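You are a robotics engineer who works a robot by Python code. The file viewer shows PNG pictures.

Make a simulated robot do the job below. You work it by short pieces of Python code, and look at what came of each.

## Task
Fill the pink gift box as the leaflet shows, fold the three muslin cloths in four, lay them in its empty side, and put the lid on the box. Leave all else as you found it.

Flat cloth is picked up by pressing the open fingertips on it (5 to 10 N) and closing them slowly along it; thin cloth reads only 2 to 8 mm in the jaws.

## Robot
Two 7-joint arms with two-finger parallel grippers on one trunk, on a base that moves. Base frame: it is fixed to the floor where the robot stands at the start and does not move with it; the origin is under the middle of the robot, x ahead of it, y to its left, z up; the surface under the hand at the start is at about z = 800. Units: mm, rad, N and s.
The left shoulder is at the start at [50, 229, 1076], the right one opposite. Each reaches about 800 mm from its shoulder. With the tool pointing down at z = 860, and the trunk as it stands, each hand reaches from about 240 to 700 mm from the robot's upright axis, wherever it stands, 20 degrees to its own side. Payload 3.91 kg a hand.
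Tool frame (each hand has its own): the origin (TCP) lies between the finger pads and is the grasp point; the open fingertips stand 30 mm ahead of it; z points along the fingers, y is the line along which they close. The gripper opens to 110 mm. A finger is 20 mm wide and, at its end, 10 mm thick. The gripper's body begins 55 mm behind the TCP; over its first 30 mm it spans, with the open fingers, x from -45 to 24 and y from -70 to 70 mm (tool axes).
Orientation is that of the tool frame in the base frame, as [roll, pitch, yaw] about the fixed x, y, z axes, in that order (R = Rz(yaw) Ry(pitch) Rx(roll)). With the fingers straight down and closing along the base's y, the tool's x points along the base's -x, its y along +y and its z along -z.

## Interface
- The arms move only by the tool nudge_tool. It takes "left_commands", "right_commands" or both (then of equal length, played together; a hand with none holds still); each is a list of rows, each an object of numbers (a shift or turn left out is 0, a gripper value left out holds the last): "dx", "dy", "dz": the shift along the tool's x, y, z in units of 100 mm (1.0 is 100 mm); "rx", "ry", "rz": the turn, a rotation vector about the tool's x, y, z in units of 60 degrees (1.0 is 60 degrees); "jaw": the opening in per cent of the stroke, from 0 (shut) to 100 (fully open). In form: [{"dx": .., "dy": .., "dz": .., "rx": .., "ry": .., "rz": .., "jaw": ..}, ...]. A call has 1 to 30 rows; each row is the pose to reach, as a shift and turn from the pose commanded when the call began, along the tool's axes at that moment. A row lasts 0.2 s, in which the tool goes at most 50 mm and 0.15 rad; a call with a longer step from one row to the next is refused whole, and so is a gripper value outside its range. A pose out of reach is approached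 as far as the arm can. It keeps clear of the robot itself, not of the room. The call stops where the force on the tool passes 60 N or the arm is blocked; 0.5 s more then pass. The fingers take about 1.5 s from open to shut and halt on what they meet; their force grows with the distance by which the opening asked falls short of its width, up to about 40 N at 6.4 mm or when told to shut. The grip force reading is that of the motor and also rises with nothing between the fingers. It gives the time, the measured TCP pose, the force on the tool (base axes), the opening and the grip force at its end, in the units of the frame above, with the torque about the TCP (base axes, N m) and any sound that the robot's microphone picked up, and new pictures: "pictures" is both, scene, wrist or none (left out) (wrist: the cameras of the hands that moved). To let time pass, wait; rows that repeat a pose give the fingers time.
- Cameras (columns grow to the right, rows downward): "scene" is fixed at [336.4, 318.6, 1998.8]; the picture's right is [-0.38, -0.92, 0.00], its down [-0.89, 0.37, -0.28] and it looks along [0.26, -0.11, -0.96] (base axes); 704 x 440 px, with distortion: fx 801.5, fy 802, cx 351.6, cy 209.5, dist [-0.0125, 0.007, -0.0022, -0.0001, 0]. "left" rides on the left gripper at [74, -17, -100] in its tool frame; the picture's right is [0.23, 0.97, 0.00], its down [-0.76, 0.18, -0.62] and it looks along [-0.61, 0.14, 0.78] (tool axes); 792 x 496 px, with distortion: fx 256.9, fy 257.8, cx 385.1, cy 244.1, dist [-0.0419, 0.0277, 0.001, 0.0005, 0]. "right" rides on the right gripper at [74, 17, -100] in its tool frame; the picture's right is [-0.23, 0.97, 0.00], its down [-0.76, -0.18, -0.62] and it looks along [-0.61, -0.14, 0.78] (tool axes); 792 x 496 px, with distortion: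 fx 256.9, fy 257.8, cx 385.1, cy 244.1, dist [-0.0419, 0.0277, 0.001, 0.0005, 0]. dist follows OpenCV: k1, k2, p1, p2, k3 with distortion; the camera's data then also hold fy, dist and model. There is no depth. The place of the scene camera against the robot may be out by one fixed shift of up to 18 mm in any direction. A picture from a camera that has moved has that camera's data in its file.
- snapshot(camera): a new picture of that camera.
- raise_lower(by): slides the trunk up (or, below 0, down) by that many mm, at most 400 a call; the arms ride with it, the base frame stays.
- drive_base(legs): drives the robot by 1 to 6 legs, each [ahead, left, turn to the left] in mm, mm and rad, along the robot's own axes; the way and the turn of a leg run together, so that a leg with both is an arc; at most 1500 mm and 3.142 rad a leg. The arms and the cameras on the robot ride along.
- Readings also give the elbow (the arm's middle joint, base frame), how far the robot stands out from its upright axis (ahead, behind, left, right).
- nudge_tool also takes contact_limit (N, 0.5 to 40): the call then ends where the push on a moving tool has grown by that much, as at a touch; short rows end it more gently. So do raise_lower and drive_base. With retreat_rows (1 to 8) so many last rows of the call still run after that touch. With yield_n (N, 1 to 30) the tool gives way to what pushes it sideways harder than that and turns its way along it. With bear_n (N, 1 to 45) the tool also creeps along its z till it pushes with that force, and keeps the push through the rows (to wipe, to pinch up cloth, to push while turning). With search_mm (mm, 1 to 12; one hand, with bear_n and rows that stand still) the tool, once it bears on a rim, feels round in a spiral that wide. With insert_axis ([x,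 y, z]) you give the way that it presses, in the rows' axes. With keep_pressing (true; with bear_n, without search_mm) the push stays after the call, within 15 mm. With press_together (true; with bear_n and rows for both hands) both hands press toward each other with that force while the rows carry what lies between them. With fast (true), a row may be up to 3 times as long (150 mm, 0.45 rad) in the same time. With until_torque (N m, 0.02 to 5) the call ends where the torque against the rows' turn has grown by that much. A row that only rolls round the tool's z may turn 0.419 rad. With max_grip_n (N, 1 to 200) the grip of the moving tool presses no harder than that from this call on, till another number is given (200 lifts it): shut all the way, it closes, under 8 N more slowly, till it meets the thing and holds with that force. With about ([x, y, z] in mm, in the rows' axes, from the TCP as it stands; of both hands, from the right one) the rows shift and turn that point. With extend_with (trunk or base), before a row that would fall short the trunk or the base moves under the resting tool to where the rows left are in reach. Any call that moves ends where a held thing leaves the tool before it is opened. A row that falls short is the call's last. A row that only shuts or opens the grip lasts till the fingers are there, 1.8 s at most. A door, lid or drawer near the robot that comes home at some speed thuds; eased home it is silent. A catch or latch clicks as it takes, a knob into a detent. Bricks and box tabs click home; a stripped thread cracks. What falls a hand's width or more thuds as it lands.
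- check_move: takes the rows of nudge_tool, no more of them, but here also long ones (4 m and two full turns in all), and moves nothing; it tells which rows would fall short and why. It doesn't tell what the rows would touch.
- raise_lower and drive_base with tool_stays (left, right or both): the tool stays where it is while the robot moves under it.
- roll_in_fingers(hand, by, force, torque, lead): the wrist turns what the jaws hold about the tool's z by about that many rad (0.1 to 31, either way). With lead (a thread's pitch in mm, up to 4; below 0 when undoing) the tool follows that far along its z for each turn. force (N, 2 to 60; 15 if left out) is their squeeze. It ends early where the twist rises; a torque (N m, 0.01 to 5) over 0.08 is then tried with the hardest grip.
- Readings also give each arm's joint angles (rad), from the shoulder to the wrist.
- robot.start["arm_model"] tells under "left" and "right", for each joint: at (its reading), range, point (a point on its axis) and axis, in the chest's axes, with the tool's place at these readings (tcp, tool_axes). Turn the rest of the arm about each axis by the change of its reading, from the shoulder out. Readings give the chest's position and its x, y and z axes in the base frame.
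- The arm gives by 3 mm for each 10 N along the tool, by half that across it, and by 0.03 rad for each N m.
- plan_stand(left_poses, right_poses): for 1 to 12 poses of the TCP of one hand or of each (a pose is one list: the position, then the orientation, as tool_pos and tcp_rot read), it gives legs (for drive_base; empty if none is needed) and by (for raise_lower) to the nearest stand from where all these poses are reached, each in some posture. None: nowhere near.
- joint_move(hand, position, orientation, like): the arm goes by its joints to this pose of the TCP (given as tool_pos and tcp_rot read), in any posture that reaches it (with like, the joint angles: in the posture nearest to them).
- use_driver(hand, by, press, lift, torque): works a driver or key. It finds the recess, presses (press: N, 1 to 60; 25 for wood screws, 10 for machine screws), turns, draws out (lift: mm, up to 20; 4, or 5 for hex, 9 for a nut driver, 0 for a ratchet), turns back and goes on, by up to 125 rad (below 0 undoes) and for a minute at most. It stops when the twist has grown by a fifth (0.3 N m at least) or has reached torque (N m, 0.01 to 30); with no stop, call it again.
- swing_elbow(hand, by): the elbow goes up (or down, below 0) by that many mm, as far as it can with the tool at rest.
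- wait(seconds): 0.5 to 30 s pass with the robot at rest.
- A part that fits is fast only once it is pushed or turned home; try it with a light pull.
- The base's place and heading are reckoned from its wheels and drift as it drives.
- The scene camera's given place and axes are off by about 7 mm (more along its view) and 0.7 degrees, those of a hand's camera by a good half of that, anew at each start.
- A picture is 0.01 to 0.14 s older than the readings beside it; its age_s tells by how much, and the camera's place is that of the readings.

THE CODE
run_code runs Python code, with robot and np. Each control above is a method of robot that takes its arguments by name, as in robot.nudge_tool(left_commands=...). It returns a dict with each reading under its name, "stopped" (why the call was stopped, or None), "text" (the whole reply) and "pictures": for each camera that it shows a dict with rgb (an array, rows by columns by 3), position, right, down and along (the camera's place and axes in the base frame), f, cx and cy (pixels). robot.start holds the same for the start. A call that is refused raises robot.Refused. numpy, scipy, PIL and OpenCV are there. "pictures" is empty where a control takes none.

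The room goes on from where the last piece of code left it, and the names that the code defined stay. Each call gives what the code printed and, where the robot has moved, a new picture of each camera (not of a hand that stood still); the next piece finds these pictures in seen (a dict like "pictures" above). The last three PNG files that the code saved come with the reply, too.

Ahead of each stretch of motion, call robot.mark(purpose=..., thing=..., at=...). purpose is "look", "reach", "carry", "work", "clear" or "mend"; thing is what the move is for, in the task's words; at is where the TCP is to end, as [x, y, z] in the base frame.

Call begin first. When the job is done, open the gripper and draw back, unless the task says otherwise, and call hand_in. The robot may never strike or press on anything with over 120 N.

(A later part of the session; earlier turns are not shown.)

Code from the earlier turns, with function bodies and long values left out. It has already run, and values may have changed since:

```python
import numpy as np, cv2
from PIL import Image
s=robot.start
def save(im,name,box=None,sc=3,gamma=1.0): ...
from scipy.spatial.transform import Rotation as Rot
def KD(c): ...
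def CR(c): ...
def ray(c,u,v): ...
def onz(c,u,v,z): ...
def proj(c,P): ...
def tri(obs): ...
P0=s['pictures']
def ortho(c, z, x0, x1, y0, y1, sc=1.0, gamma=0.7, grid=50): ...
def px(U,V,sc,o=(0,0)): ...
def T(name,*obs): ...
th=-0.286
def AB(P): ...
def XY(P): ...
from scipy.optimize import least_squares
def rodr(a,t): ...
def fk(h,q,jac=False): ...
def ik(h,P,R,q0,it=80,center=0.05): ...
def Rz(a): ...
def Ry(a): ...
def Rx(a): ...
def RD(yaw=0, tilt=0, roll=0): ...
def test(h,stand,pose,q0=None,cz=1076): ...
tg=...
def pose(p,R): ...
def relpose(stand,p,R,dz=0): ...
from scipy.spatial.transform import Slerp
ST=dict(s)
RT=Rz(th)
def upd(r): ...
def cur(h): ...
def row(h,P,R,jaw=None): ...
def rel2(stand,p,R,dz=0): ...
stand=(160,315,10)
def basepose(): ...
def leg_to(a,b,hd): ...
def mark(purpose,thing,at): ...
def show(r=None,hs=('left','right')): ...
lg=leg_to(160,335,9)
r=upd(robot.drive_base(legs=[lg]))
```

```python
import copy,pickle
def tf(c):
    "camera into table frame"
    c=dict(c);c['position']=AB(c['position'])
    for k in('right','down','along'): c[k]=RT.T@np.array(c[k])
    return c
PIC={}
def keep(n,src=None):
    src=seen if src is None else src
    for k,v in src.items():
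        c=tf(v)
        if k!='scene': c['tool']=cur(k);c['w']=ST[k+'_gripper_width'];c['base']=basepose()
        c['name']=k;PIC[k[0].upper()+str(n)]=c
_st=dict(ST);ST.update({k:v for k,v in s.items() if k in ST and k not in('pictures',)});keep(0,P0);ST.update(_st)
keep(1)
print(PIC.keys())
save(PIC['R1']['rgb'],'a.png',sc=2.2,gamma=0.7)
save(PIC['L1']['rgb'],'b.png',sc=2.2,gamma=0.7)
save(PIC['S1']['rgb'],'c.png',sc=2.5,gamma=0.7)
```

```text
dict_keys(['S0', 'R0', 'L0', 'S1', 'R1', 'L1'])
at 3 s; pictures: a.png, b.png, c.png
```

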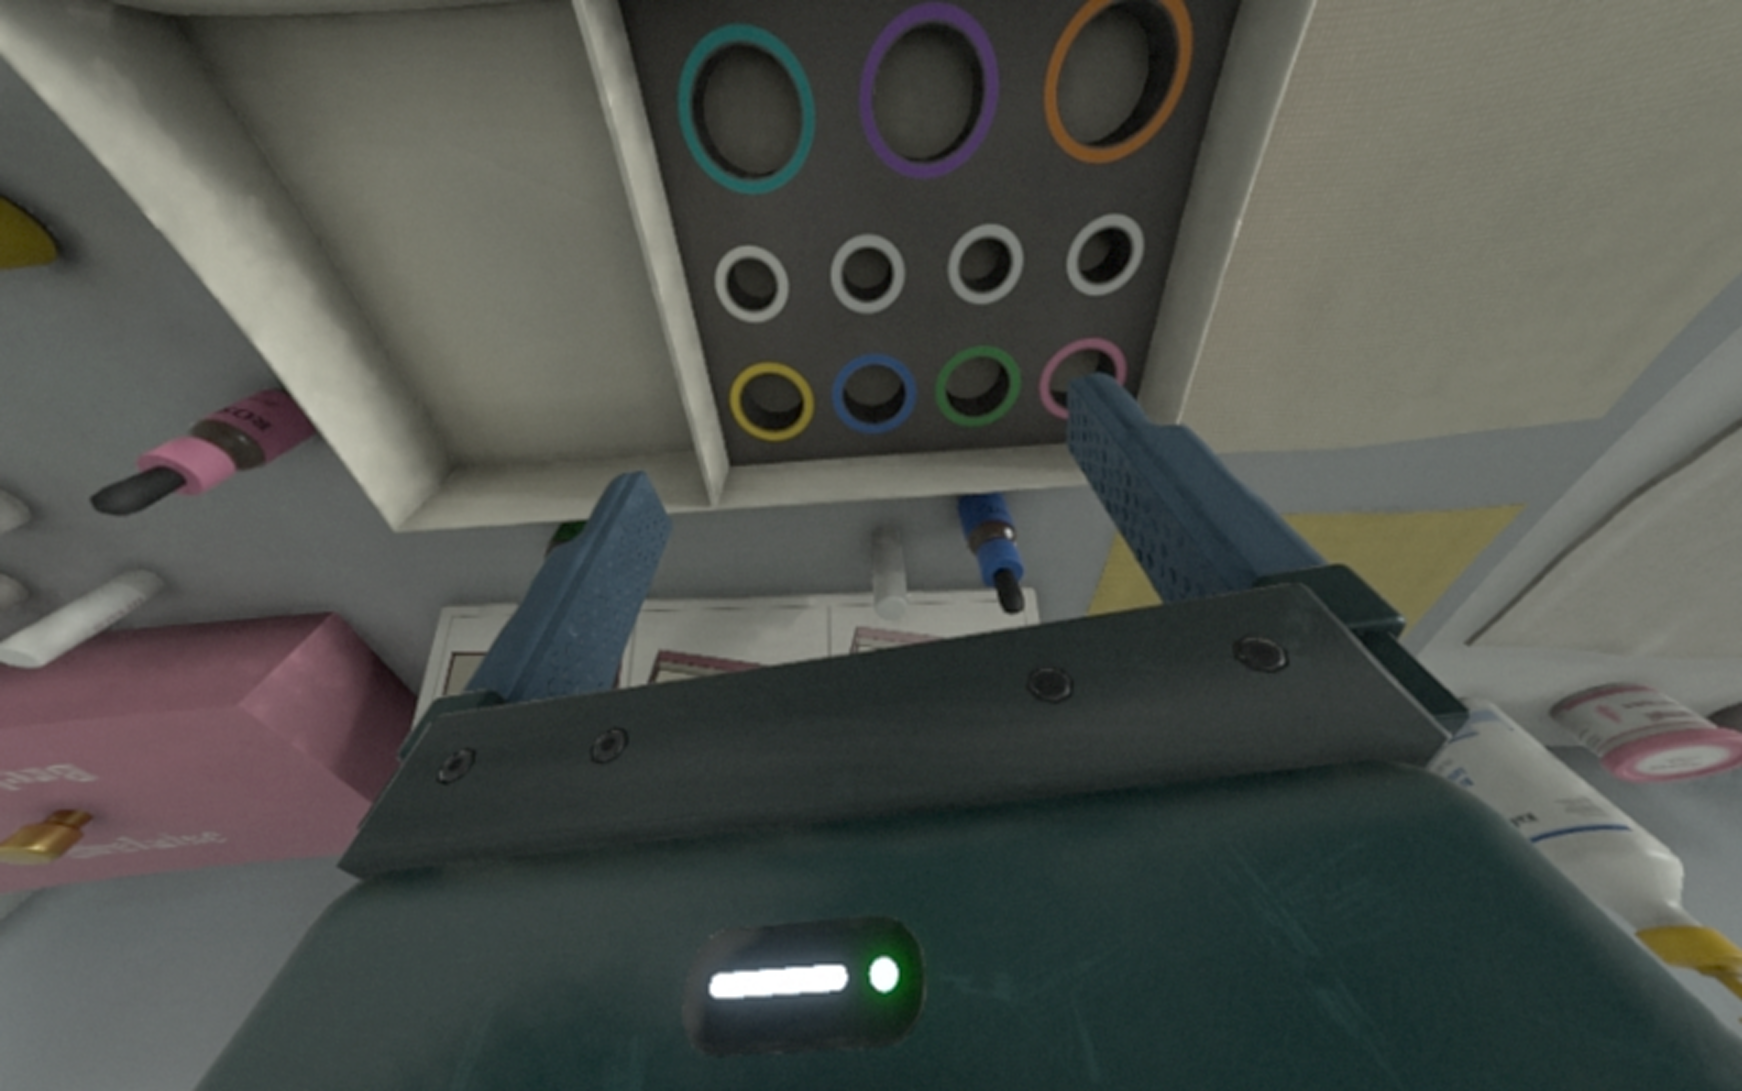

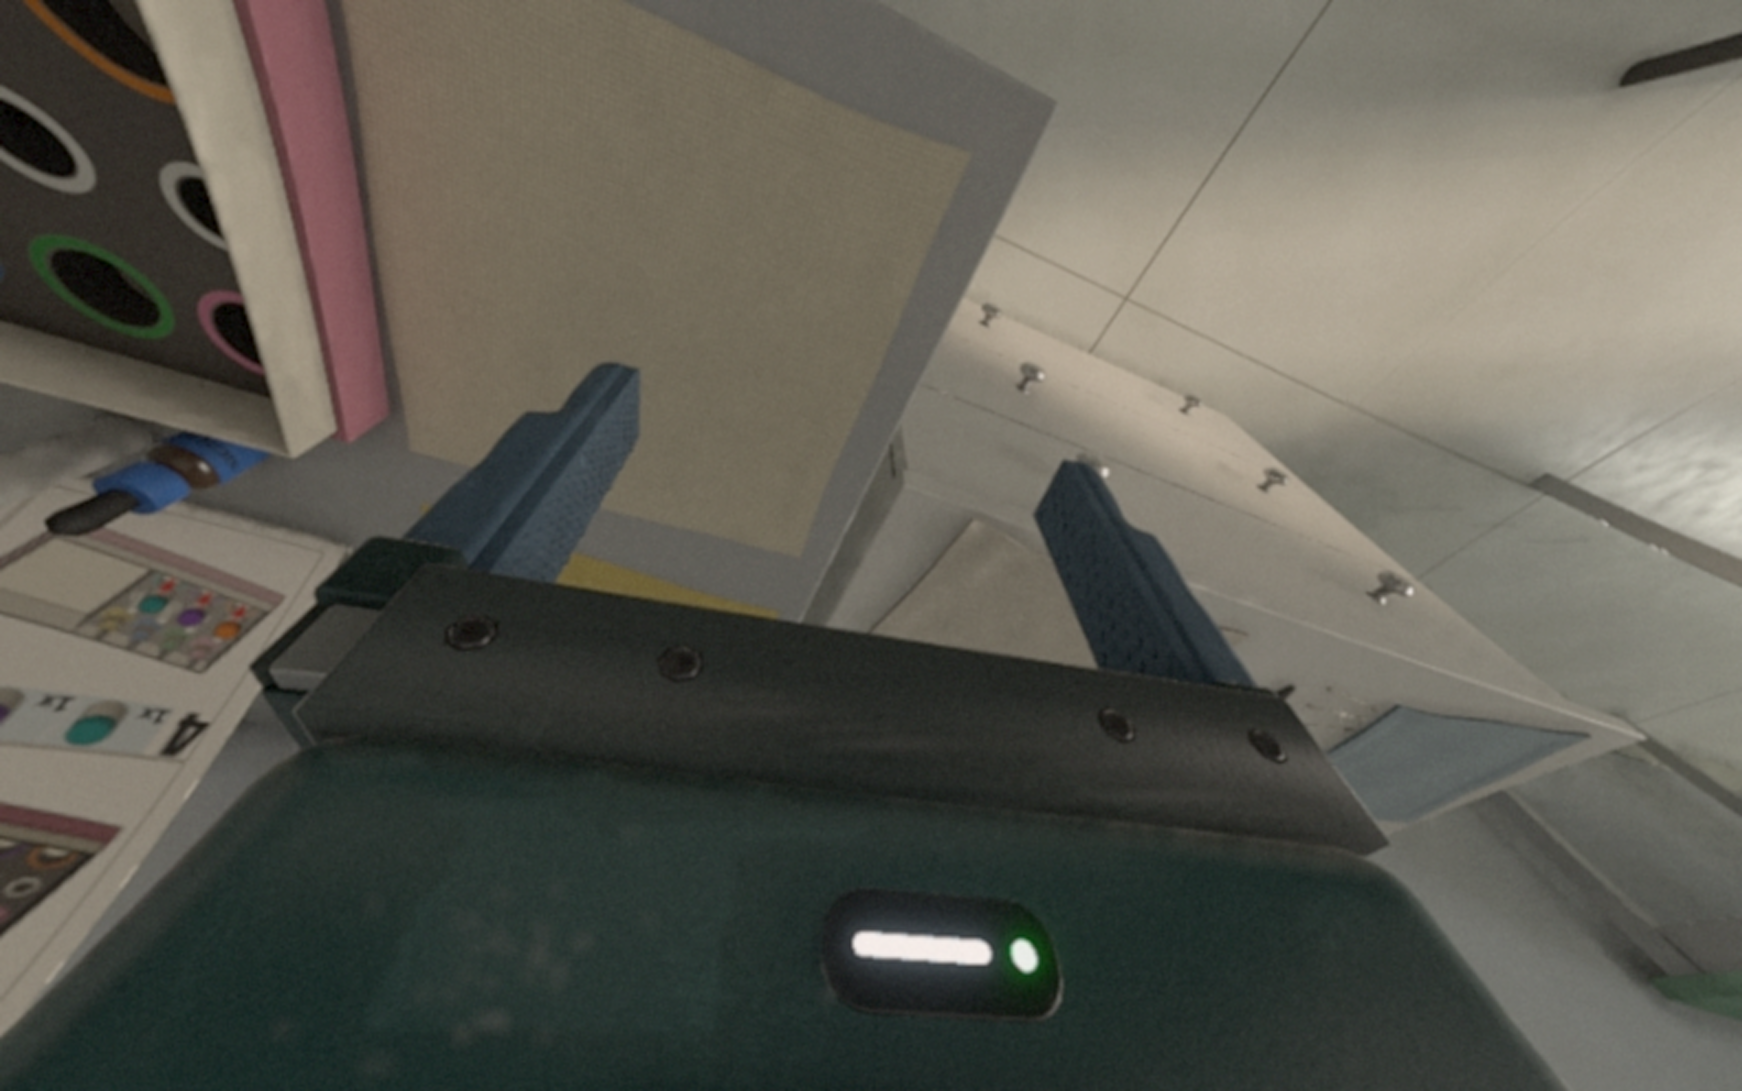

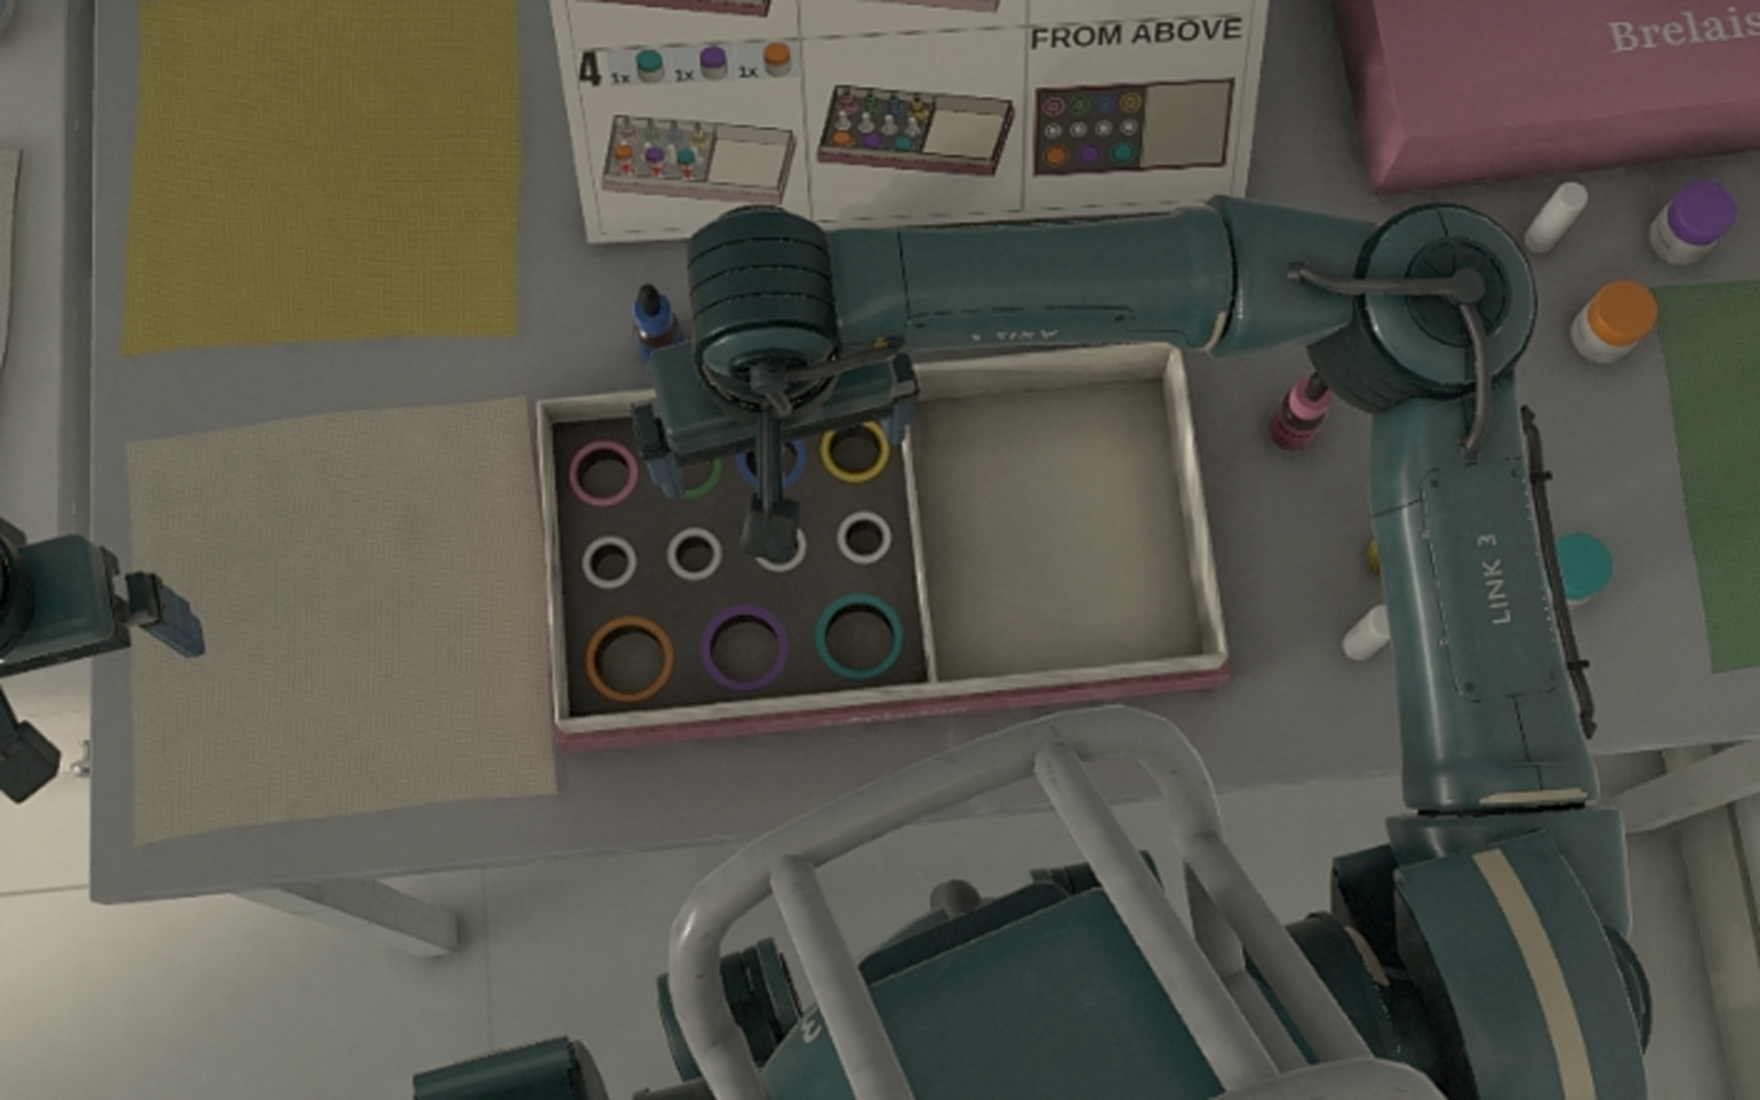

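```python
def camtool(c):
    p,R=c['tool'];return R.T@(c['position']-p),CR(c)@R
for n in['R0','R1','L0','L1']:
    a,b=camtool(PIC[n]);print(n,np.round(a,2).tolist(),np.round(b,4).tolist())
def crop(c,box,sc=6,pts=None,gamma=0.7,lines=None,tick=10):
    im=c['rgb'][box[1]:box[3],box[0]:box[2]]
    im=(255*(im/255.)**gamma).astype(np.uint8)
    im=cv2.resize(im,None,fx=sc,fy=sc,interpolation=cv2.INTER_CUBIC)
    f=lambda p:(int(round(((p[0]-box[0]+.5)*sc-.5)*16)),int(round(((p[1]-box[1]+.5)*sc-.5)*16)))
    if pts is not None:
        for p in pts: cv2.circle(im,f(p),32,(255,0,0),-1,cv2.LINE_AA,4)
    if lines is not None:
        for L in lines:
            for p,q in zip(L[:-1],L[1:]): cv2.line(im,f(p),f(q),(255,40,40),1,cv2.LINE_AA,4)
    if tick:
        for u in range(-(-box[0]//tick)*tick,box[2],tick):
            U=int((u-box[0]+.5)*sc-.5);cv2.line(im,(U,0),(U,6),(255,255,0),1)
            if (u//tick)%2==0:cv2.putText(im,str(u),(U-12,18),0,0.4,(255,255,0),1)
        for v in range(-(-box[1]//tick)*tick,box[3],tick):
            V=int((v-box[1]+.5)*sc-.5);cv2.line(im,(0,V),(6,V),(255,255,0),1)
            if (v//tick)%2==0:cv2.putText(im,str(v),(8,V+4),0,0.4,(255,255,0),1)
    return im
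def sv(im,n): Image.fromarray(im).save(n)
def fingerlines(c,w=None):
    p,R=c['tool'];w=c['w'] if w is None else w;L=[]
    for sg in(1,-1):
        y0=sg*w/2;y1=sg*(w/2+10)
        for pl in ([(10,y0,30),(-10,y0,30),(-10,y1,30),(10,y1,30),(10,y0,30)],[(10,y0,30),(10,y0,0),(10,y0,-30)],[(-10,y0,30),(-10,y0,0),(-10,y0,-30)],[(10,y1,30),(10,y1,0)]):
            L.append(proj(c,np.array(pl)@R.T+p))
    return L
sv(crop(PIC['R0'],(200,150,620,340),4,lines=fingerlines(PIC['R0'])),'a.png')
sv(crop(PIC['L1'],(170,150,590,340),4,lines=fingerlines(PIC['L1'])),'b.png')
print(onz(PIC['S1'],*px(1358,645,2.5),800),onz(PIC['S1'],*px(1585,565,2.5),845),onz(PIC['R0'],*px(748,425,2.2),800),onz(PIC['R0'],*px(503,495,2.2),845))
```

```text
R0 [73.34, 17.42, -99.67] [[-0.2266, 0.974, -0.0002], [-0.7616, -0.1773, -0.6234], [-0.6071, -0.141, 0.782]]
R1 [73.29, 17.64, -99.45] [[-0.2274, 0.9738, 0.001], [-0.7616, -0.1772, -0.6234], [-0.6068, -0.1425, 0.7819]]
L0 [73.31, -16.46, -99.46] [[0.2272, 0.9738, 0.0001], [-0.7614, 0.1776, -0.6235], [-0.6072, 0.1416, 0.7819]]
L1 [73.46, -16.15, -99.46] [[0.227, 0.9739, 0.0003], [-0.7614, 0.1777, -0.6236], [-0.6074, 0.1413, 0.7818]]
[478.4  78.9 800. ] [502.7 -52.7 845. ] [468.  89. 800.] [491.6 -34.6 845. ]
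at 3 s; pictures: a.png, b.png
```

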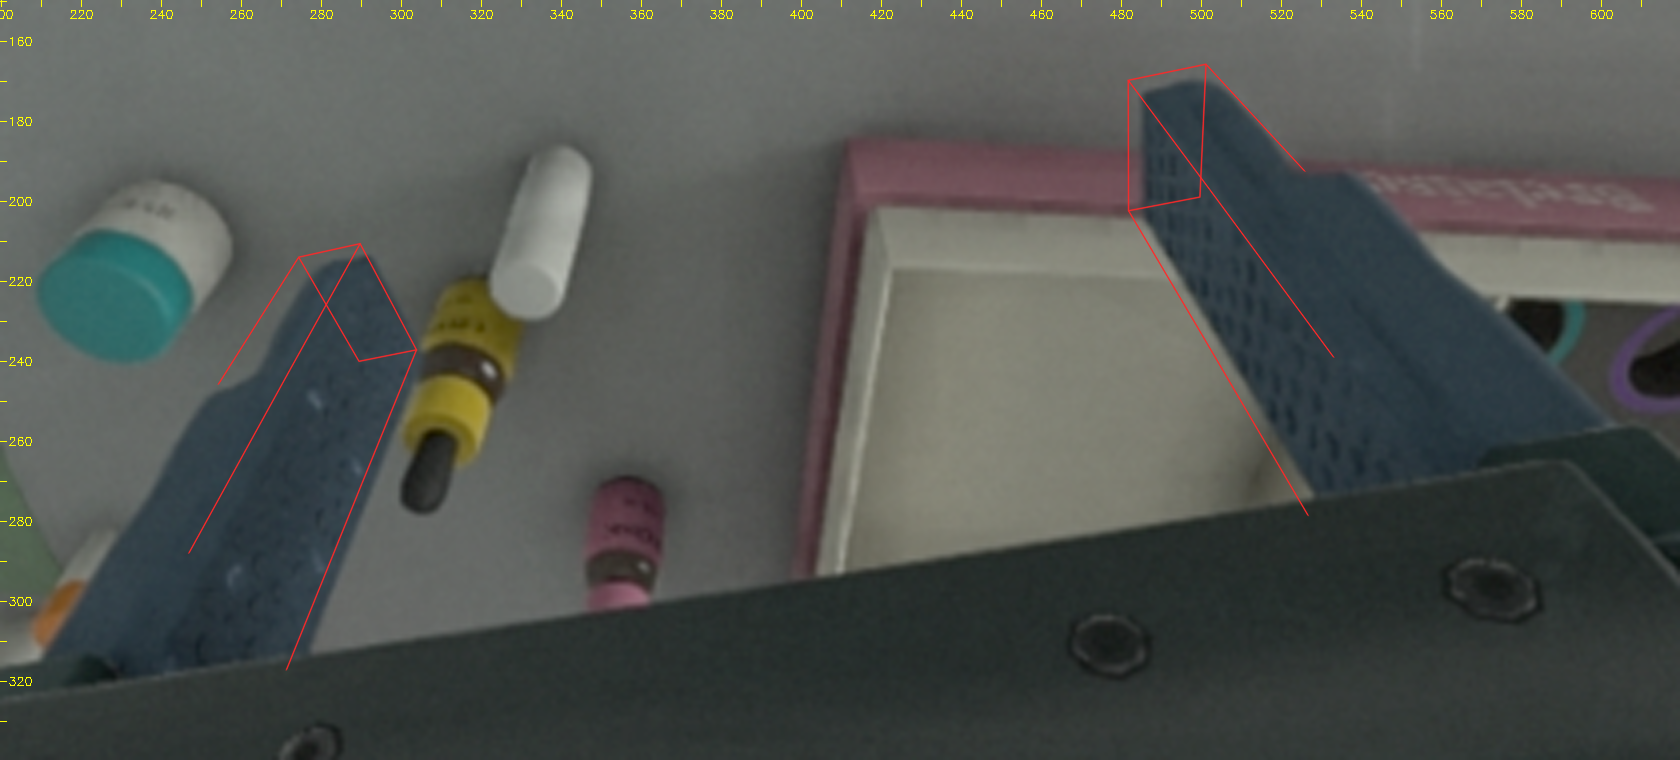

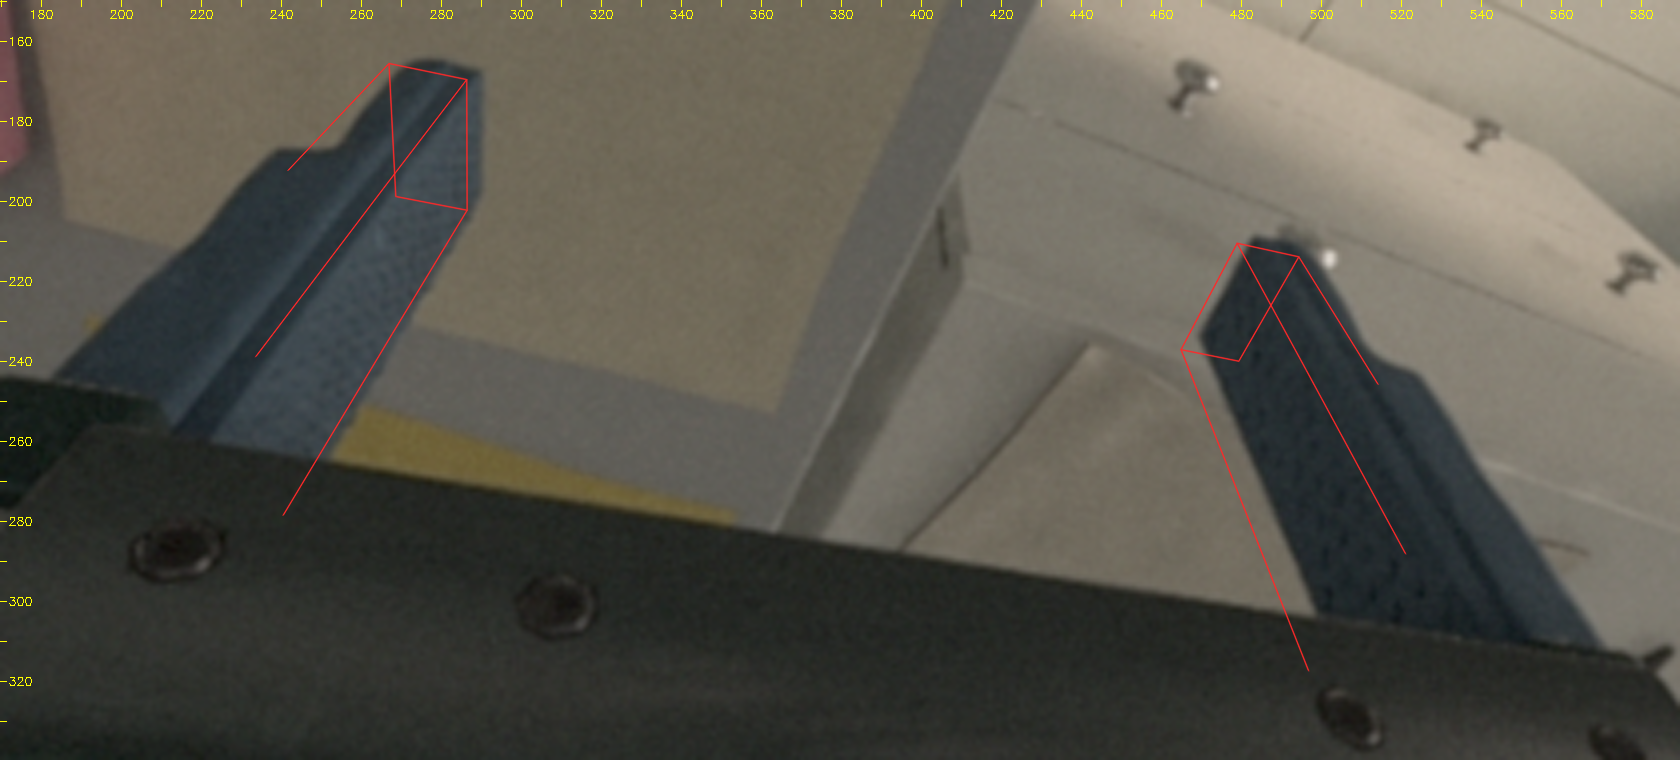

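```python
from scipy.ndimage import map_coordinates,gaussian_filter,gaussian_filter1d
def samp(c,P,img=None):
    uv=proj(c,P.reshape(-1,3));img=c['rgb'].astype(float) if img is None else img
    ok=(uv[:,0]>1)&(uv[:,0]<img.shape[1]-2)&(uv[:,1]>1)&(uv[:,1]<img.shape[0]-2)
    o=np.stack([map_coordinates(img[...,k],[uv[:,1],uv[:,0]],order=1,mode='nearest') for k in range(3)],-1)
    return o.reshape(P.shape),ok.reshape(P.shape[:-1])
def fitring(c,ctr,z,rmid,fixr=True,win=6,angs=None,it=3):
    ctr=np.array(ctr[:2],float);img=c['rgb'].astype(float)
    an=np.radians(np.arange(0,360,5) if angs is None else angs);dirs=np.stack([np.cos(an),np.sin(an)],1)
    for k in range(it):
        rr=np.arange(rmid-win-4,rmid+win+4,0.2)
        P=np.concatenate([ctr+dirs[:,None,:]*rr[None,:,None],np.full((len(an),len(rr),1),z)],-1)
        v,ok=samp(c,P,img);f=v.max(-1)+(v.max(-1)-v.min(-1))
        f=np.log(f+10)
        g=gaussian_filter1d(f,4,axis=1,order=1)
        n=12 # half width 2.4mm
        sc_=np.minimum(g[:,:-2*n],-g[:,2*n:])+0.5*(g[:,:-2*n]-g[:,2*n:]);r2=rr[n:-n]
        i=sc_.argmax(1);w=sc_.max(1);good=ok.all(1)&(w>0.35*np.percentile(w,80))
        pts=ctr+dirs[good]*r2[i[good]][:,None]
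        if fixr: res=least_squares(lambda x:np.linalg.norm(pts-x,axis=1)-rmid,ctr,loss='cauchy',f_scale=0.4)
        else: res=least_squares(lambda x:np.linalg.norm(pts-x[:2],axis=1)-x[2],np.r_[ctr,rmid],loss='cauchy',f_scale=0.4)
        ctr=res.x[:2];win=max(2,win*0.6)
    inl=(np.abs(res.fun)<0.8).sum()
    return np.r_[ctr,z],(rmid if fixr else res.x[2]),inl
names=['pink','green','blue','yellow','w0','w1','w2','w3','orange','purple','teal']
s0=dict(zip(names,[(603,473),(687,465),(771,457),(855,449),(609,562),(694,554),(779,546),(864,537),(629,659),(745,648),(859,636)]))
r1=dict(zip(names,[(1082,380),(978,386),(874,394),(772,402),(1105,255),(985,264),(867,274),(752,284),(1118,72),(929,90),(747,110)]))
OBS=[]
for n in names:
    rm=13.5 if n[0]=='w' else (23.5 if n in('orange','purple','teal') else 18.5)
    out=[]
    for cn,p in(('S0',px(*s0[n],2.5)),('R1',px(*r1[n],2.2))):
        c=PIC[cn];P,r_,inl=fitring(c,onz(c,*p,825),825,rm,False);out+=[P,round(r_,2),inl]
        OBS.append((cn,'h_'+n,proj(c,P)[0],0.3))
    print(n,*out)
sv(ortho(PIC['R1'],825,430,700,330,600,4,grid=20),'a.png')
sv(ortho(PIC['L1'],825,430,700,330,600,4,grid=20),'b.png')
```

```text
pink [630.4 529.3 825. ] 18.73 72 [614.5 539.3 825. ] 18.56 52
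green [630.1 477.2 825. ] 18.74 72 [615.2 487.8 825. ] 18.48 72
blue [629.7 425.4 825. ] 18.79 72 [616.  436.4 825. ] 18.56 72
yellow [629.5 373.5 825. ] 18.83 72 [616.7 385.  825. ] 18.66 72
w0 [573.2 529.5 825. ] 13.91 72 [558.  538.3 825. ] 13.74 72
w1 [572.9 477.6 825. ] 13.92 72 [558.7 486.9 825. ] 13.75 72
w2 [572.6 425.7 825. ] 13.89 72 [559.5 435.6 825. ] 13.74 72
w3 [572.3 373.8 825. ] 13.9 72 [560.2 384.3 825. ] 13.74 72
orange [512.1 521.7 825. ] 23.69 72 [497.7 529.3 825. ] 23.44 53
purple [511.3 452.4 825. ] 23.52 72 [498.7 460.8 825. ] 23.31 60
teal [511.  383.3 825. ] 23.64 72 [499.8 392.6 825. ] 23.3 72
at 3 s; pictures: a.png, b.png
```

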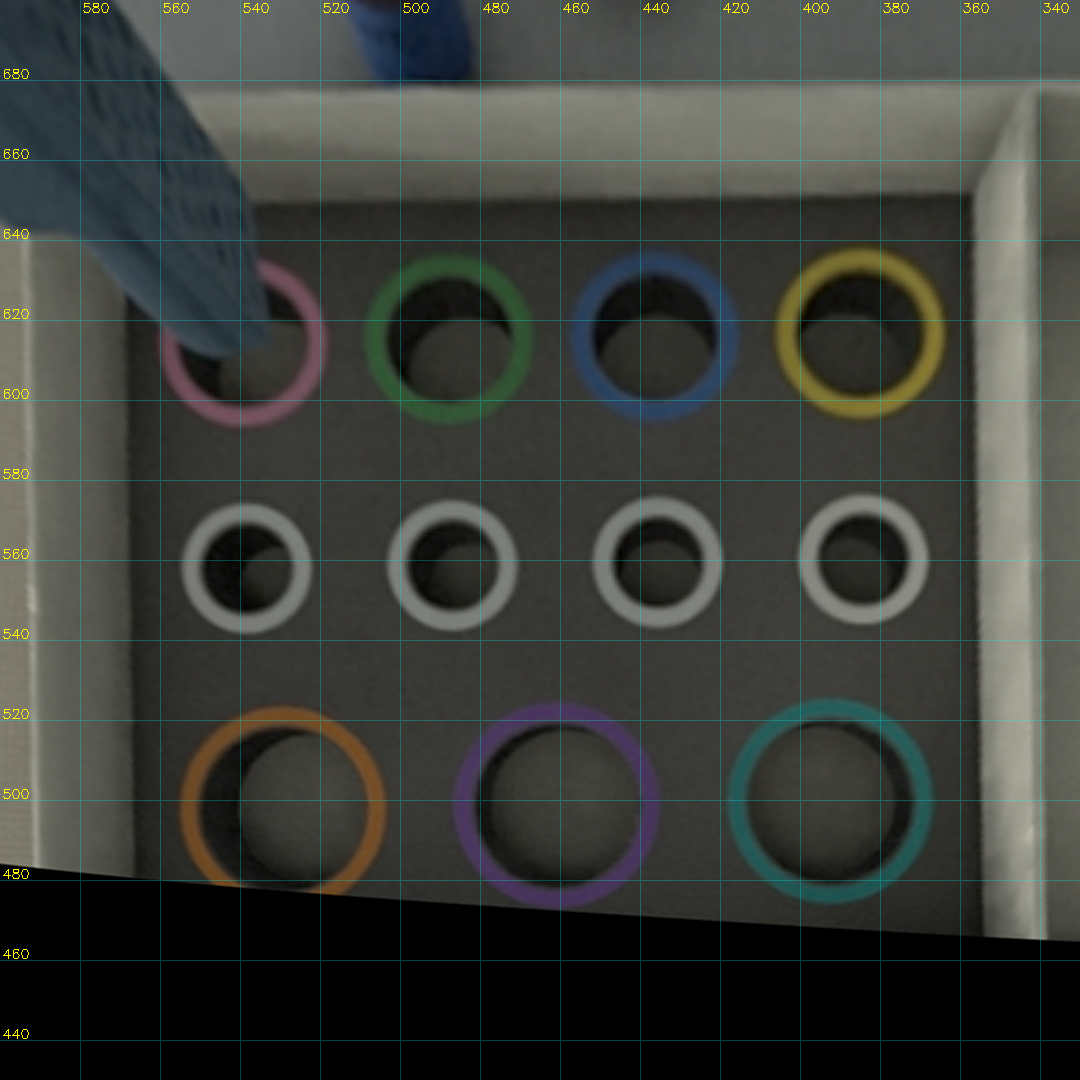

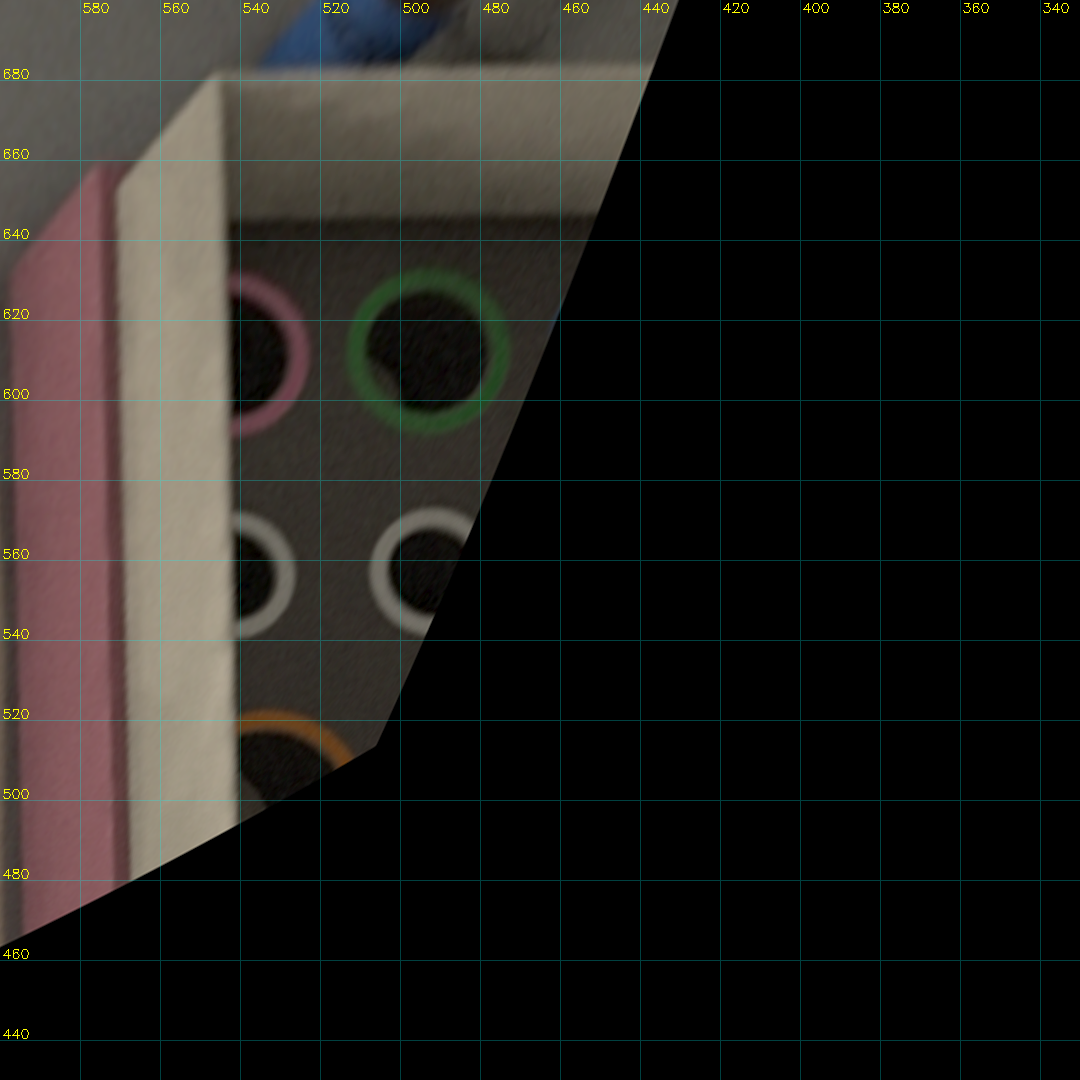

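```python
def add(cn,name,U,V,sc=2.2,o=(0,0),sg=0.8): OBS.append((cn,name,np.array(px(U,V,sc,o)),sg))
c=PIC['L1']
for n,p,rm in(('green',(612,493),18.5),('pink',(611,544),18.5),('w1',(557,492),13.7),('w0',(556,543),13.7)):
    angs={'green':None,'pink':np.arange(190,350,4),'w0':np.arange(190,350,4),'w1':np.arange(-30,170,4)}[n]
    P,r_,inl=fitring(c,p,825,rm,True,angs=angs);print(n,P,inl);OBS.append(('L1','h_'+n,proj(c,P)[0],0.6))
add('S0','c_greenFL',1714,671,2.5);add('R0','c_greenFL',335,340)
add('S0','c_beigeFR',556,793,2.5);add('R0','c_beigeFR',1665,395);add('L0','c_beigeFR',830,556)
add('S0','c_beigeBL',127,443,2.5);add('R0','c_beigeBL',1698,696,sg=1.5);add('R1','c_beigeBL',1605,416);add('L1','c_beigeBL',802,556)
add('S0','c_beigeFL',134,845,2.5);add('L1','c_beigeFL',970,154)
add('S0','c_beigeBR',526,396,2.5);add('L1','c_beigeBR',410,449)
add('S0','c_yellowFL',121,355,2.5);add('R0','c_yellowFL',1618,736,sg=1.5);add('R1','c_yellowFL',1523,506);add('L1','c_yellowFL',778,614,sg=1.5)
add('S0','t_FL',91,900,2.5,sg=1.5);add('L1','t_FL',1055,101,sg=1.5)
add('S0','r_BR',1180,341,2.5);add('R1','r_BR',396,531);add('L0','r_BR',75,628)
add('S0','r_BL',537,401,2.5);add('L1','r_BL',293,457)
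add('S0','r_FL',557,729,2.5);add('R0','r_FL',1739,507)
add('S0','r_FR',1226,661,2.5);add('R0','r_FR',927,474)
add('S0','r_div',900,369,2.5);add('R1','r_div',714,504)
add('S0','t_lidFL',1376,194,2.5);add('R1','t_lidFL',333,613)
add('S0','x_lidFLtop',410,275,5,(480,0));add('R1','x_lidFLtop',238,706)
add('S0','x_leafBL',587,243,2.5);add('R1','x_leafBL',1037,589);add('L1','x_leafBL',350,546)
add('S0','x_leafBR',1245,206,2.5);add('R1','x_leafBR',442,607)
add('S0','d_blue',648,296,2.5);add('R1','d_blue',1011,600);add('L1','d_blue',66,521,sg=1.5)
add('S0','d_pink',1321,380,2.5);add('R1','d_pink',113,501,sg=1.5)
add('S0','d_yellow',1428,518,2.5);add('R0','d_yellow',673,601)
add('S0','d_green',1062,266,2.5);add('L0','d_green',192,722,sg=1.5)
FING={'right':[((10,55,30),(485.5,172.8)),((-10,55,30),(485.5,203.5)),((10,-55,30),(291.8,213.8)),((-10,-55,30),(304,237.5))],
      'left':[((10,-55,30),(290.3,167.3)),((-10,-55,30),(290.3,198)),((10,55,30),(483,209)),((-10,55,30),(469.8,234))]}
NOM={h:(np.array([73.5,sg*17,-99.6]),camtool(PIC[k])[1]) for h,k,sg in(('right','R0',1),('left','L0',-1))}
for h,k in(('right','R'),('left','L')):
    a=[camtool(PIC[k+str(i)]) for i in(0,1)]
    U_,_,V_=np.linalg.svd(a[0][1]+a[1][1]);NOM[h]=((a[0][0]+a[1][0])/2,U_@V_)
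def rv(w): return Rot.from_rotvec(w).as_matrix()
def setcam(c,p,M):
    c=dict(c);c['position']=p;c['right'],c['down'],c['along']=M;return c
def fproj(c,p,M,P):
    q=(P-p)@M.T;a=q[...,0]/q[...,2];b=q[...,1]/q[...,2];D=c['dist'];r2=a*a+b*b;k=1+D[0]*r2+D[1]*r2**2
    return np.stack([(a*k+2*D[2]*a*b+D[3]*(r2+2*a*a))*c['f']+c['cx'],(b*k+D[2]*(r2+2*b*b)+2*D[3]*a*b)*c['fy']+c['cy']],-1)
REF=PIC['R1']['base']
def bundle(verbose=True):
    idx={};x0=[];sg=[]
    def var(n,v,s_):
        idx[n]=slice(len(x0),len(x0)+len(v));x0.extend(v);sg.extend(s_ if np.ndim(s_) else [s_]*len(v))
    var('Sp',[0]*3,15);var('Sr',[0]*3,.012)
    for h in NOM: var(h+'p',[0]*3,2.5);var(h+'r',[0]*3,.006);var(h+'o',[0]*3,2.0)
    cams=sorted({o[0] for o in OBS});pts=sorted({o[1] for o in OBS})
    for cn in cams:
        if cn[0]!='S':
            var(cn+'p',[0]*3,1.0);var(cn+'r',[0]*3,.004)
            k=tuple(np.round(PIC[cn]['base'][:2],-1))
            if k not in idx: var(k,[0]*3,[1e-2,1e-2,1e-5] if k==tuple(np.round(REF[:2],-1)) else [8,8,.015])
    zs=dict(h=825,c=800,t=800,r=860,d=876)
    var('zh',[825],99);var('zt',[800],99);var('zr',[860],99);var('zd',[876],99)
    for n in pts:
        o=[o for o in OBS if o[1]==n][-1]
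        if n[0]=='x': var(n,list(tri([(PIC[o[0]],*o[2]) for o in OBS if o[1]==n])[0]),999)
        else: var(n,list(onz(PIC[o[0]],*o[2],zs[n[0]])[:2]),999)
    x0=np.array(x0,float);sg=np.array(sg,float)
    def pt(x,n):
        if n[0]=='x':return x[idx[n]]
        return np.r_[x[idx[n]],x[idx['zt']]+1 if n[0]=='c' else x[idx['z'+n[0]]]]
    def hc(x,h): return NOM[h][0]+x[idx[h+'p']],NOM[h][1]@rv(x[idx[h+'r']])
    def cam(x,cn):
        c=PIC[cn]
        if cn[0]=='S':return c['position']+x[idx['Sp']],CR(c)@rv(x[idx['Sr']])
        h=c['name'];p,R=c['tool'];p=p+x[idx[cn+'p']]+x[idx[h+'o']];R=rv(x[idx[cn+'r']])@R
        b=x[idx[tuple(np.round(c['base'][:2],-1))]];o=np.r_[c['base'][:2],0];B=Rz(b[2])
        p=B@(p-o)+o+[b[0],b[1],0];R=B@R
        cp,cM=hc(x,h);return p+R@cp,cM@R.T
    byc={cn:[o for o in OBS if o[0]==cn] for cn in cams}
    def res(x):
        out=[(x-x0)/sg];PT={n:pt(x,n) for n in pts}
        for cn in cams:
            p,M=cam(x,cn);os=byc[cn]
            out.append(((fproj(PIC[cn],p,M,np.array([PT[o[1]] for o in os]))-np.array([o[2] for o in os]))/np.array([o[3] for o in os])[:,None]).ravel())
        for h in FING:
            p,M=hc(x,h);out.append(((fproj(PIC[h[0].upper()+'0'],p,M,np.array([f[0] for f in FING[h]],float))-np.array([f[1] for f in FING[h]]))/0.8).ravel())
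        return np.concatenate(out)
    r=least_squares(res,x0,x_scale=np.minimum(sg,5),loss='soft_l1',f_scale=2,max_nfev=40);x=r.x
    global CAL,PTS
    CAL={h:hc(x,h) for h in NOM};CAL['scene']=cam(x,'S0');PTS={n:pt(x,n) for n in pts}
    if verbose:
        print('cost',r.cost,len(OBS))
        for k in idx:
            if k not in pts: print(k,np.round(x[idx[k]],4).tolist(),end='; ')
        print()
        for cn in cams:
            p,M=cam(x,cn)
            for o in byc[cn]:
                e=fproj(PIC[cn],p,M,PTS[o[1]])-o[2]
                if np.abs(e).max()>1.2:print('  res',cn,o[1],e)
        for h in FING: print(h,(fproj(PIC[h[0].upper()+'0'],*CAL[h],np.array([f[0] for f in FING[h]],float))-np.array([f[1] for f in FING[h]])).ravel())
    return x,idx
def C(cn):
    "calibrated camera, in the told frame of its own hand"
    c=PIC[cn]
    if cn[0]=='S':return setcam(c,*CAL['scene'])
    p,R=c['tool'];cp,cM=CAL[c['name']];return setcam(c,p+R@cp,cM@R.T)
x,idx=bundle()
for n in PTS:print(n,PTS[n])
```

```text
green [612.  492.7 825. ] 47
pink [611.5 543.9 825. ] 40
w1 [557.  491.5 825. ] 50
w0 [556.3 542.6 825. ] 40
cost 27.230577569628124 74
Sp [-0.2356, 2.841, -11.3025]; Sr [0.0006, -0.0074, -0.0184]; rightp [0.2097, -1.0394, 1.7518]; rightr [-0.0019, -0.0028, -0.001]; righto [1.3181, -0.2386, -0.5257]; leftp [-1.1339, -1.6272, -0.2557]; leftr [-0.0012, 0.0046, -0.0023]; lefto [-1.3134, 0.1876, 0.7214]; L0p [-0.0568, -0.1921, -0.1297]; L0r [-0.0005, 0.0001, -0.0003]; (np.float64(0.0), np.float64(-0.0)) [2.4906, -0.3645, 0.0036]; L1p [-0.2573, 0.2398, 0.3106]; L1r [0.002, -0.0007, -0.0019]; (np.float64(160.0), np.float64(340.0)) [-0.0, -0.0, -0.0]; R0p [0.0953, 0.1862, 0.3056]; R0r [-0.0013, -0.0004, -0.0001]; R1p [0.2191, -0.2468, -0.4429]; R1r [0.001, 0.0016,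 -0.0015]; zh [821.4038]; zt [795.6208]; zr [857.2105]; zd [884.9404]; 
  res L0 d_green [-0.   3.2]
  res R0 c_beigeBL [-1.3  0.5]
  res S0 r_FL [ 0.3 -1.4]
right [-0.1 -1.2 -0.3  0.9 -0.6 -1.2  1.3  1.7]
left [ 0.2 -0.6  0.1  1.6  0.3 -1.2 -0.9  0.6]
c_beigeBL [668.3 837.8 796.6]
c_beigeBR [678.4 586.1 796.6]
c_beigeFL [417.2 828.2 796.6]
c_beigeFR [425.6 578.3 796.6]
c_greenFL [ 436.1 -125.2  796.6]
c_yellowFL [729.3 840.4 796.6]
d_blue [701.6 497.4 884.9]
d_green [698.8 251.2 884.9]
d_pink [614.  108.  884.9]
d_yellow [525.4  59.8 884.9]
h_blue [616.8 434.4 821.4]
h_green [616.1 485.8 821.4]
h_orange [498.5 527.9 821.4]
h_pink [615.6 537.6 821.4]
h_purple [499.4 459.1 821.4]
h_teal [500.3 390.6 821.4]
h_w0 [559.  536.8 821.4]
h_w1 [559.6 485.1 821.4]
h_w2 [560.3 433.7 821.4]
h_w3 [560.9 382.2 821.4]
h_yellow [617.5 382.9 821.4]
r_BL [652.  569.8 857.2]
r_BR [657.4 183.3 857.2]
r_FL [455.  566.6 857.2]
r_FR [459.6 181.4 857.2]
r_div [652.8 352.4 857.2]
t_FL [386.8 852.6 795.6]
t_lidFL [769.8  29.4 795.6]
x_leafBL [778.4 543.1 798.6]
x_leafBR [766.6 116.9 799.8]
x_lidFLtop [768.9  31.5 876.4]
at 3 s; pictures: none, as the robot has not moved
```

```python
def dense(h,wps,blend=30):
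    p0,r0=cur(h);Ps=[p0]+[np.array(w[0],float) for w in wps];Rs=[r0]
    for w in wps: Rs.append(Rs[-1] if len(w)<2 or w[1] is None else w[1])
    Js=[JAW[h]]
    for w in wps: Js.append(Js[-1] if len(w)<3 or w[2] is None else w[2])
    ds=[max(np.linalg.norm(Ps[i+1]-Ps[i]),330*np.linalg.norm(Rot.from_matrix(Rs[i].T@Rs[i+1]).as_rotvec()),1e-3) for i in range(len(wps))]
    S=np.r_[0,np.cumsum(ds)];Ps=np.array(Ps);sl=Slerp(S,Rot.from_matrix(np.array(Rs)))
    def f(u):
        w=min(blend,u,S[-1]-u);uu=np.clip(u+np.linspace(-w,w,15),0,S[-1])
        return np.array([np.interp(uu,S,Ps[:,k]).mean() for k in range(3)]),sl(uu).mean().as_matrix(),np.interp(u,S,Js)
    return f,S[-1]
JAW={'left':110,'right':110}
def prof(n,ease=2):
    v=np.ones(n)
    for i in range(min(ease,n)):
        k=(i+1)/(ease+1);v[i]=min(v[i],k);v[n-1-i]=min(v[n-1-i],k)
    return np.cumsum(v)/v.sum()
def plan(step=44,blend=30,ease=2,hold=0,**hw):
    fs={h:dense(h,w,blend) for h,w in hw.items() if w};L=max(v[1] for v in fs.values());n=1
    while np.diff(np.r_[0,prof(n,ease)]).max()*L>step:n+=1
    assert n+hold<=30,n
    return {h:[f(min(u*l,l)) for u in list(prof(n,ease))+[1]*hold] for h,(f,l) in fs.items()}
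def rows(pl):
    out={}
    for h,ps in pl.items():
        ch=any(abs(p[2]-JAW[h])>0.01 for p in ps)
        out[h+'_commands']=[row(h,p[0],p[1],p[2] if ch else None) for p in ps]
    return out
def go(left=None,right=None,step=44,blend=30,ease=2,hold=0,check=True,dry=False,quiet=False,**kw):
    pl=plan(step,blend,ease,hold,left=left,right=right);cm=rows(pl)
    if check or dry:
        t=robot.check_move(**cm)['text']
        if dry: print(len(list(cm.values())[0]),'rows:',t);return
        if 'every row is in reach' not in t: raise RuntimeError(t)
    r=upd(robot.nudge_tool(**cm,**kw))
    for h,ps in pl.items():JAW[h]=ps[-1][2]
    if not quiet or r['stopped']: show(r,list(pl))
    ex=[l for l in r['text'].split('\n') if not any(l.startswith(k) for k in('t:','left_','right_','trunk travel','robot x','stands out','chest '))]
    if ex:print('NOTE',ex)
    return r
def snap(n,*cams):
    for k in cams:
        r=robot.snapshot(camera=k);keep(n,{k:r['pictures'][k]})
print(onz(C('R1'),*px(1490,715,2.2),796),onz(C('R1'),*px(1600,700,2.2),796))
mark('look','leaflet',(630,240,990))
r=go(left=[((620,610,990),RD(0,38))],right=[((630,240,990),RD(5,38))])
```

```text
[961.9 966.8 796. ] [ 940.1 1032.1  796. ]
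stopped: None | t 5.3 {}
left [620.4 609.8 990.1] z [0.613, -0.003, -0.79] yaw -0.2 F [0.2 0.1 0. ] w 110.0 g 0.1 q [ 126.   53. -120.  121.   74.  -59.   64.] elb [ 305.1  830.8 1186. ]
right [630.  240.4 990. ] z [0.612, 0.053, -0.789] yaw 4.9 F [-0.1  0.4 -0.1] w 110.0 g 0.0 q [ 102.   50.  -89.  131. -115.   89.  -95.] elb [ 495.5  -69.1 1121.1]
NOTE ["left joints allow a turn about the tool's z of: [4.189, -1.92]", "right joints allow a turn about the tool's z of: [4.887, -1.396]"]
at 5 s; pictures: scene, right, left
```

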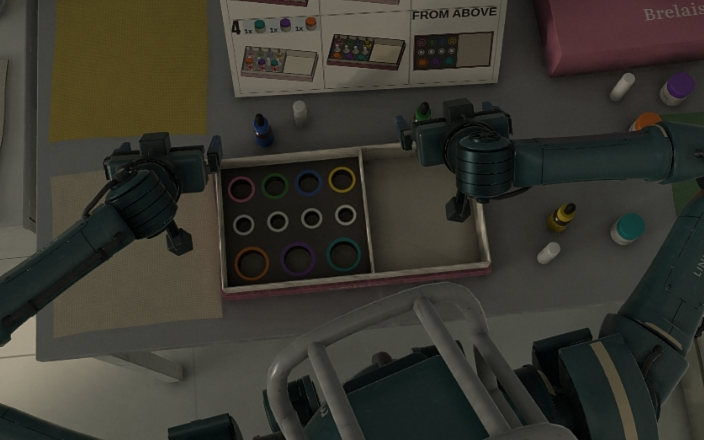

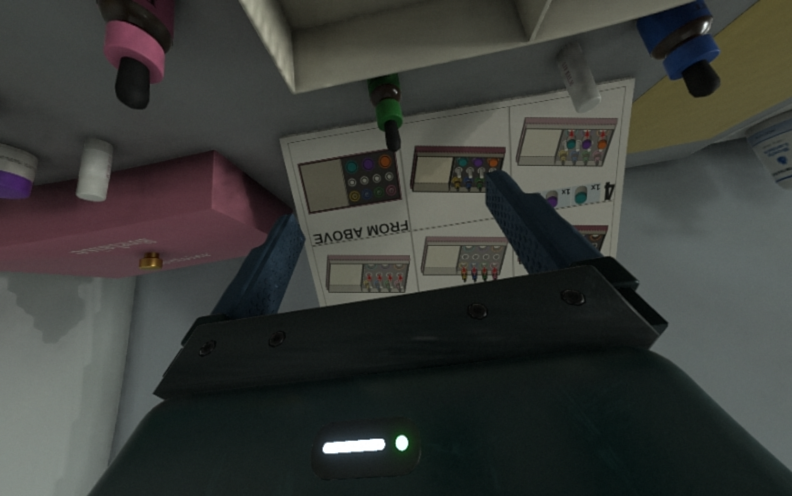

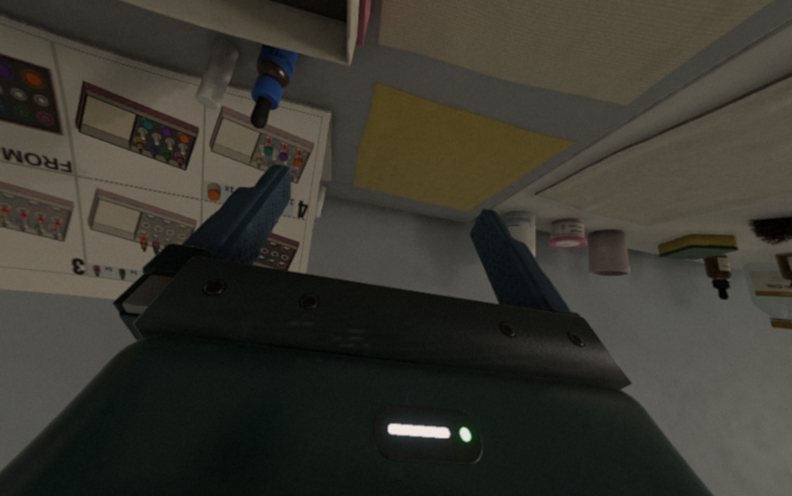

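```python
keep(2)
sv(crop(PIC['R2'],(270,60,650,320),4,tick=0)[::-1,::-1].copy(),'a.png')
sv(crop(PIC['L2'],(0,20,400,320),4,gamma=0.55,tick=0)[::-1,::-1].copy(),'b.png')
sv(crop(PIC['L2'],(270,140,400,260),9,gamma=0.55),'c.png')
```

```text
at 5 s; pictures: a.png, b.png, c.png
```

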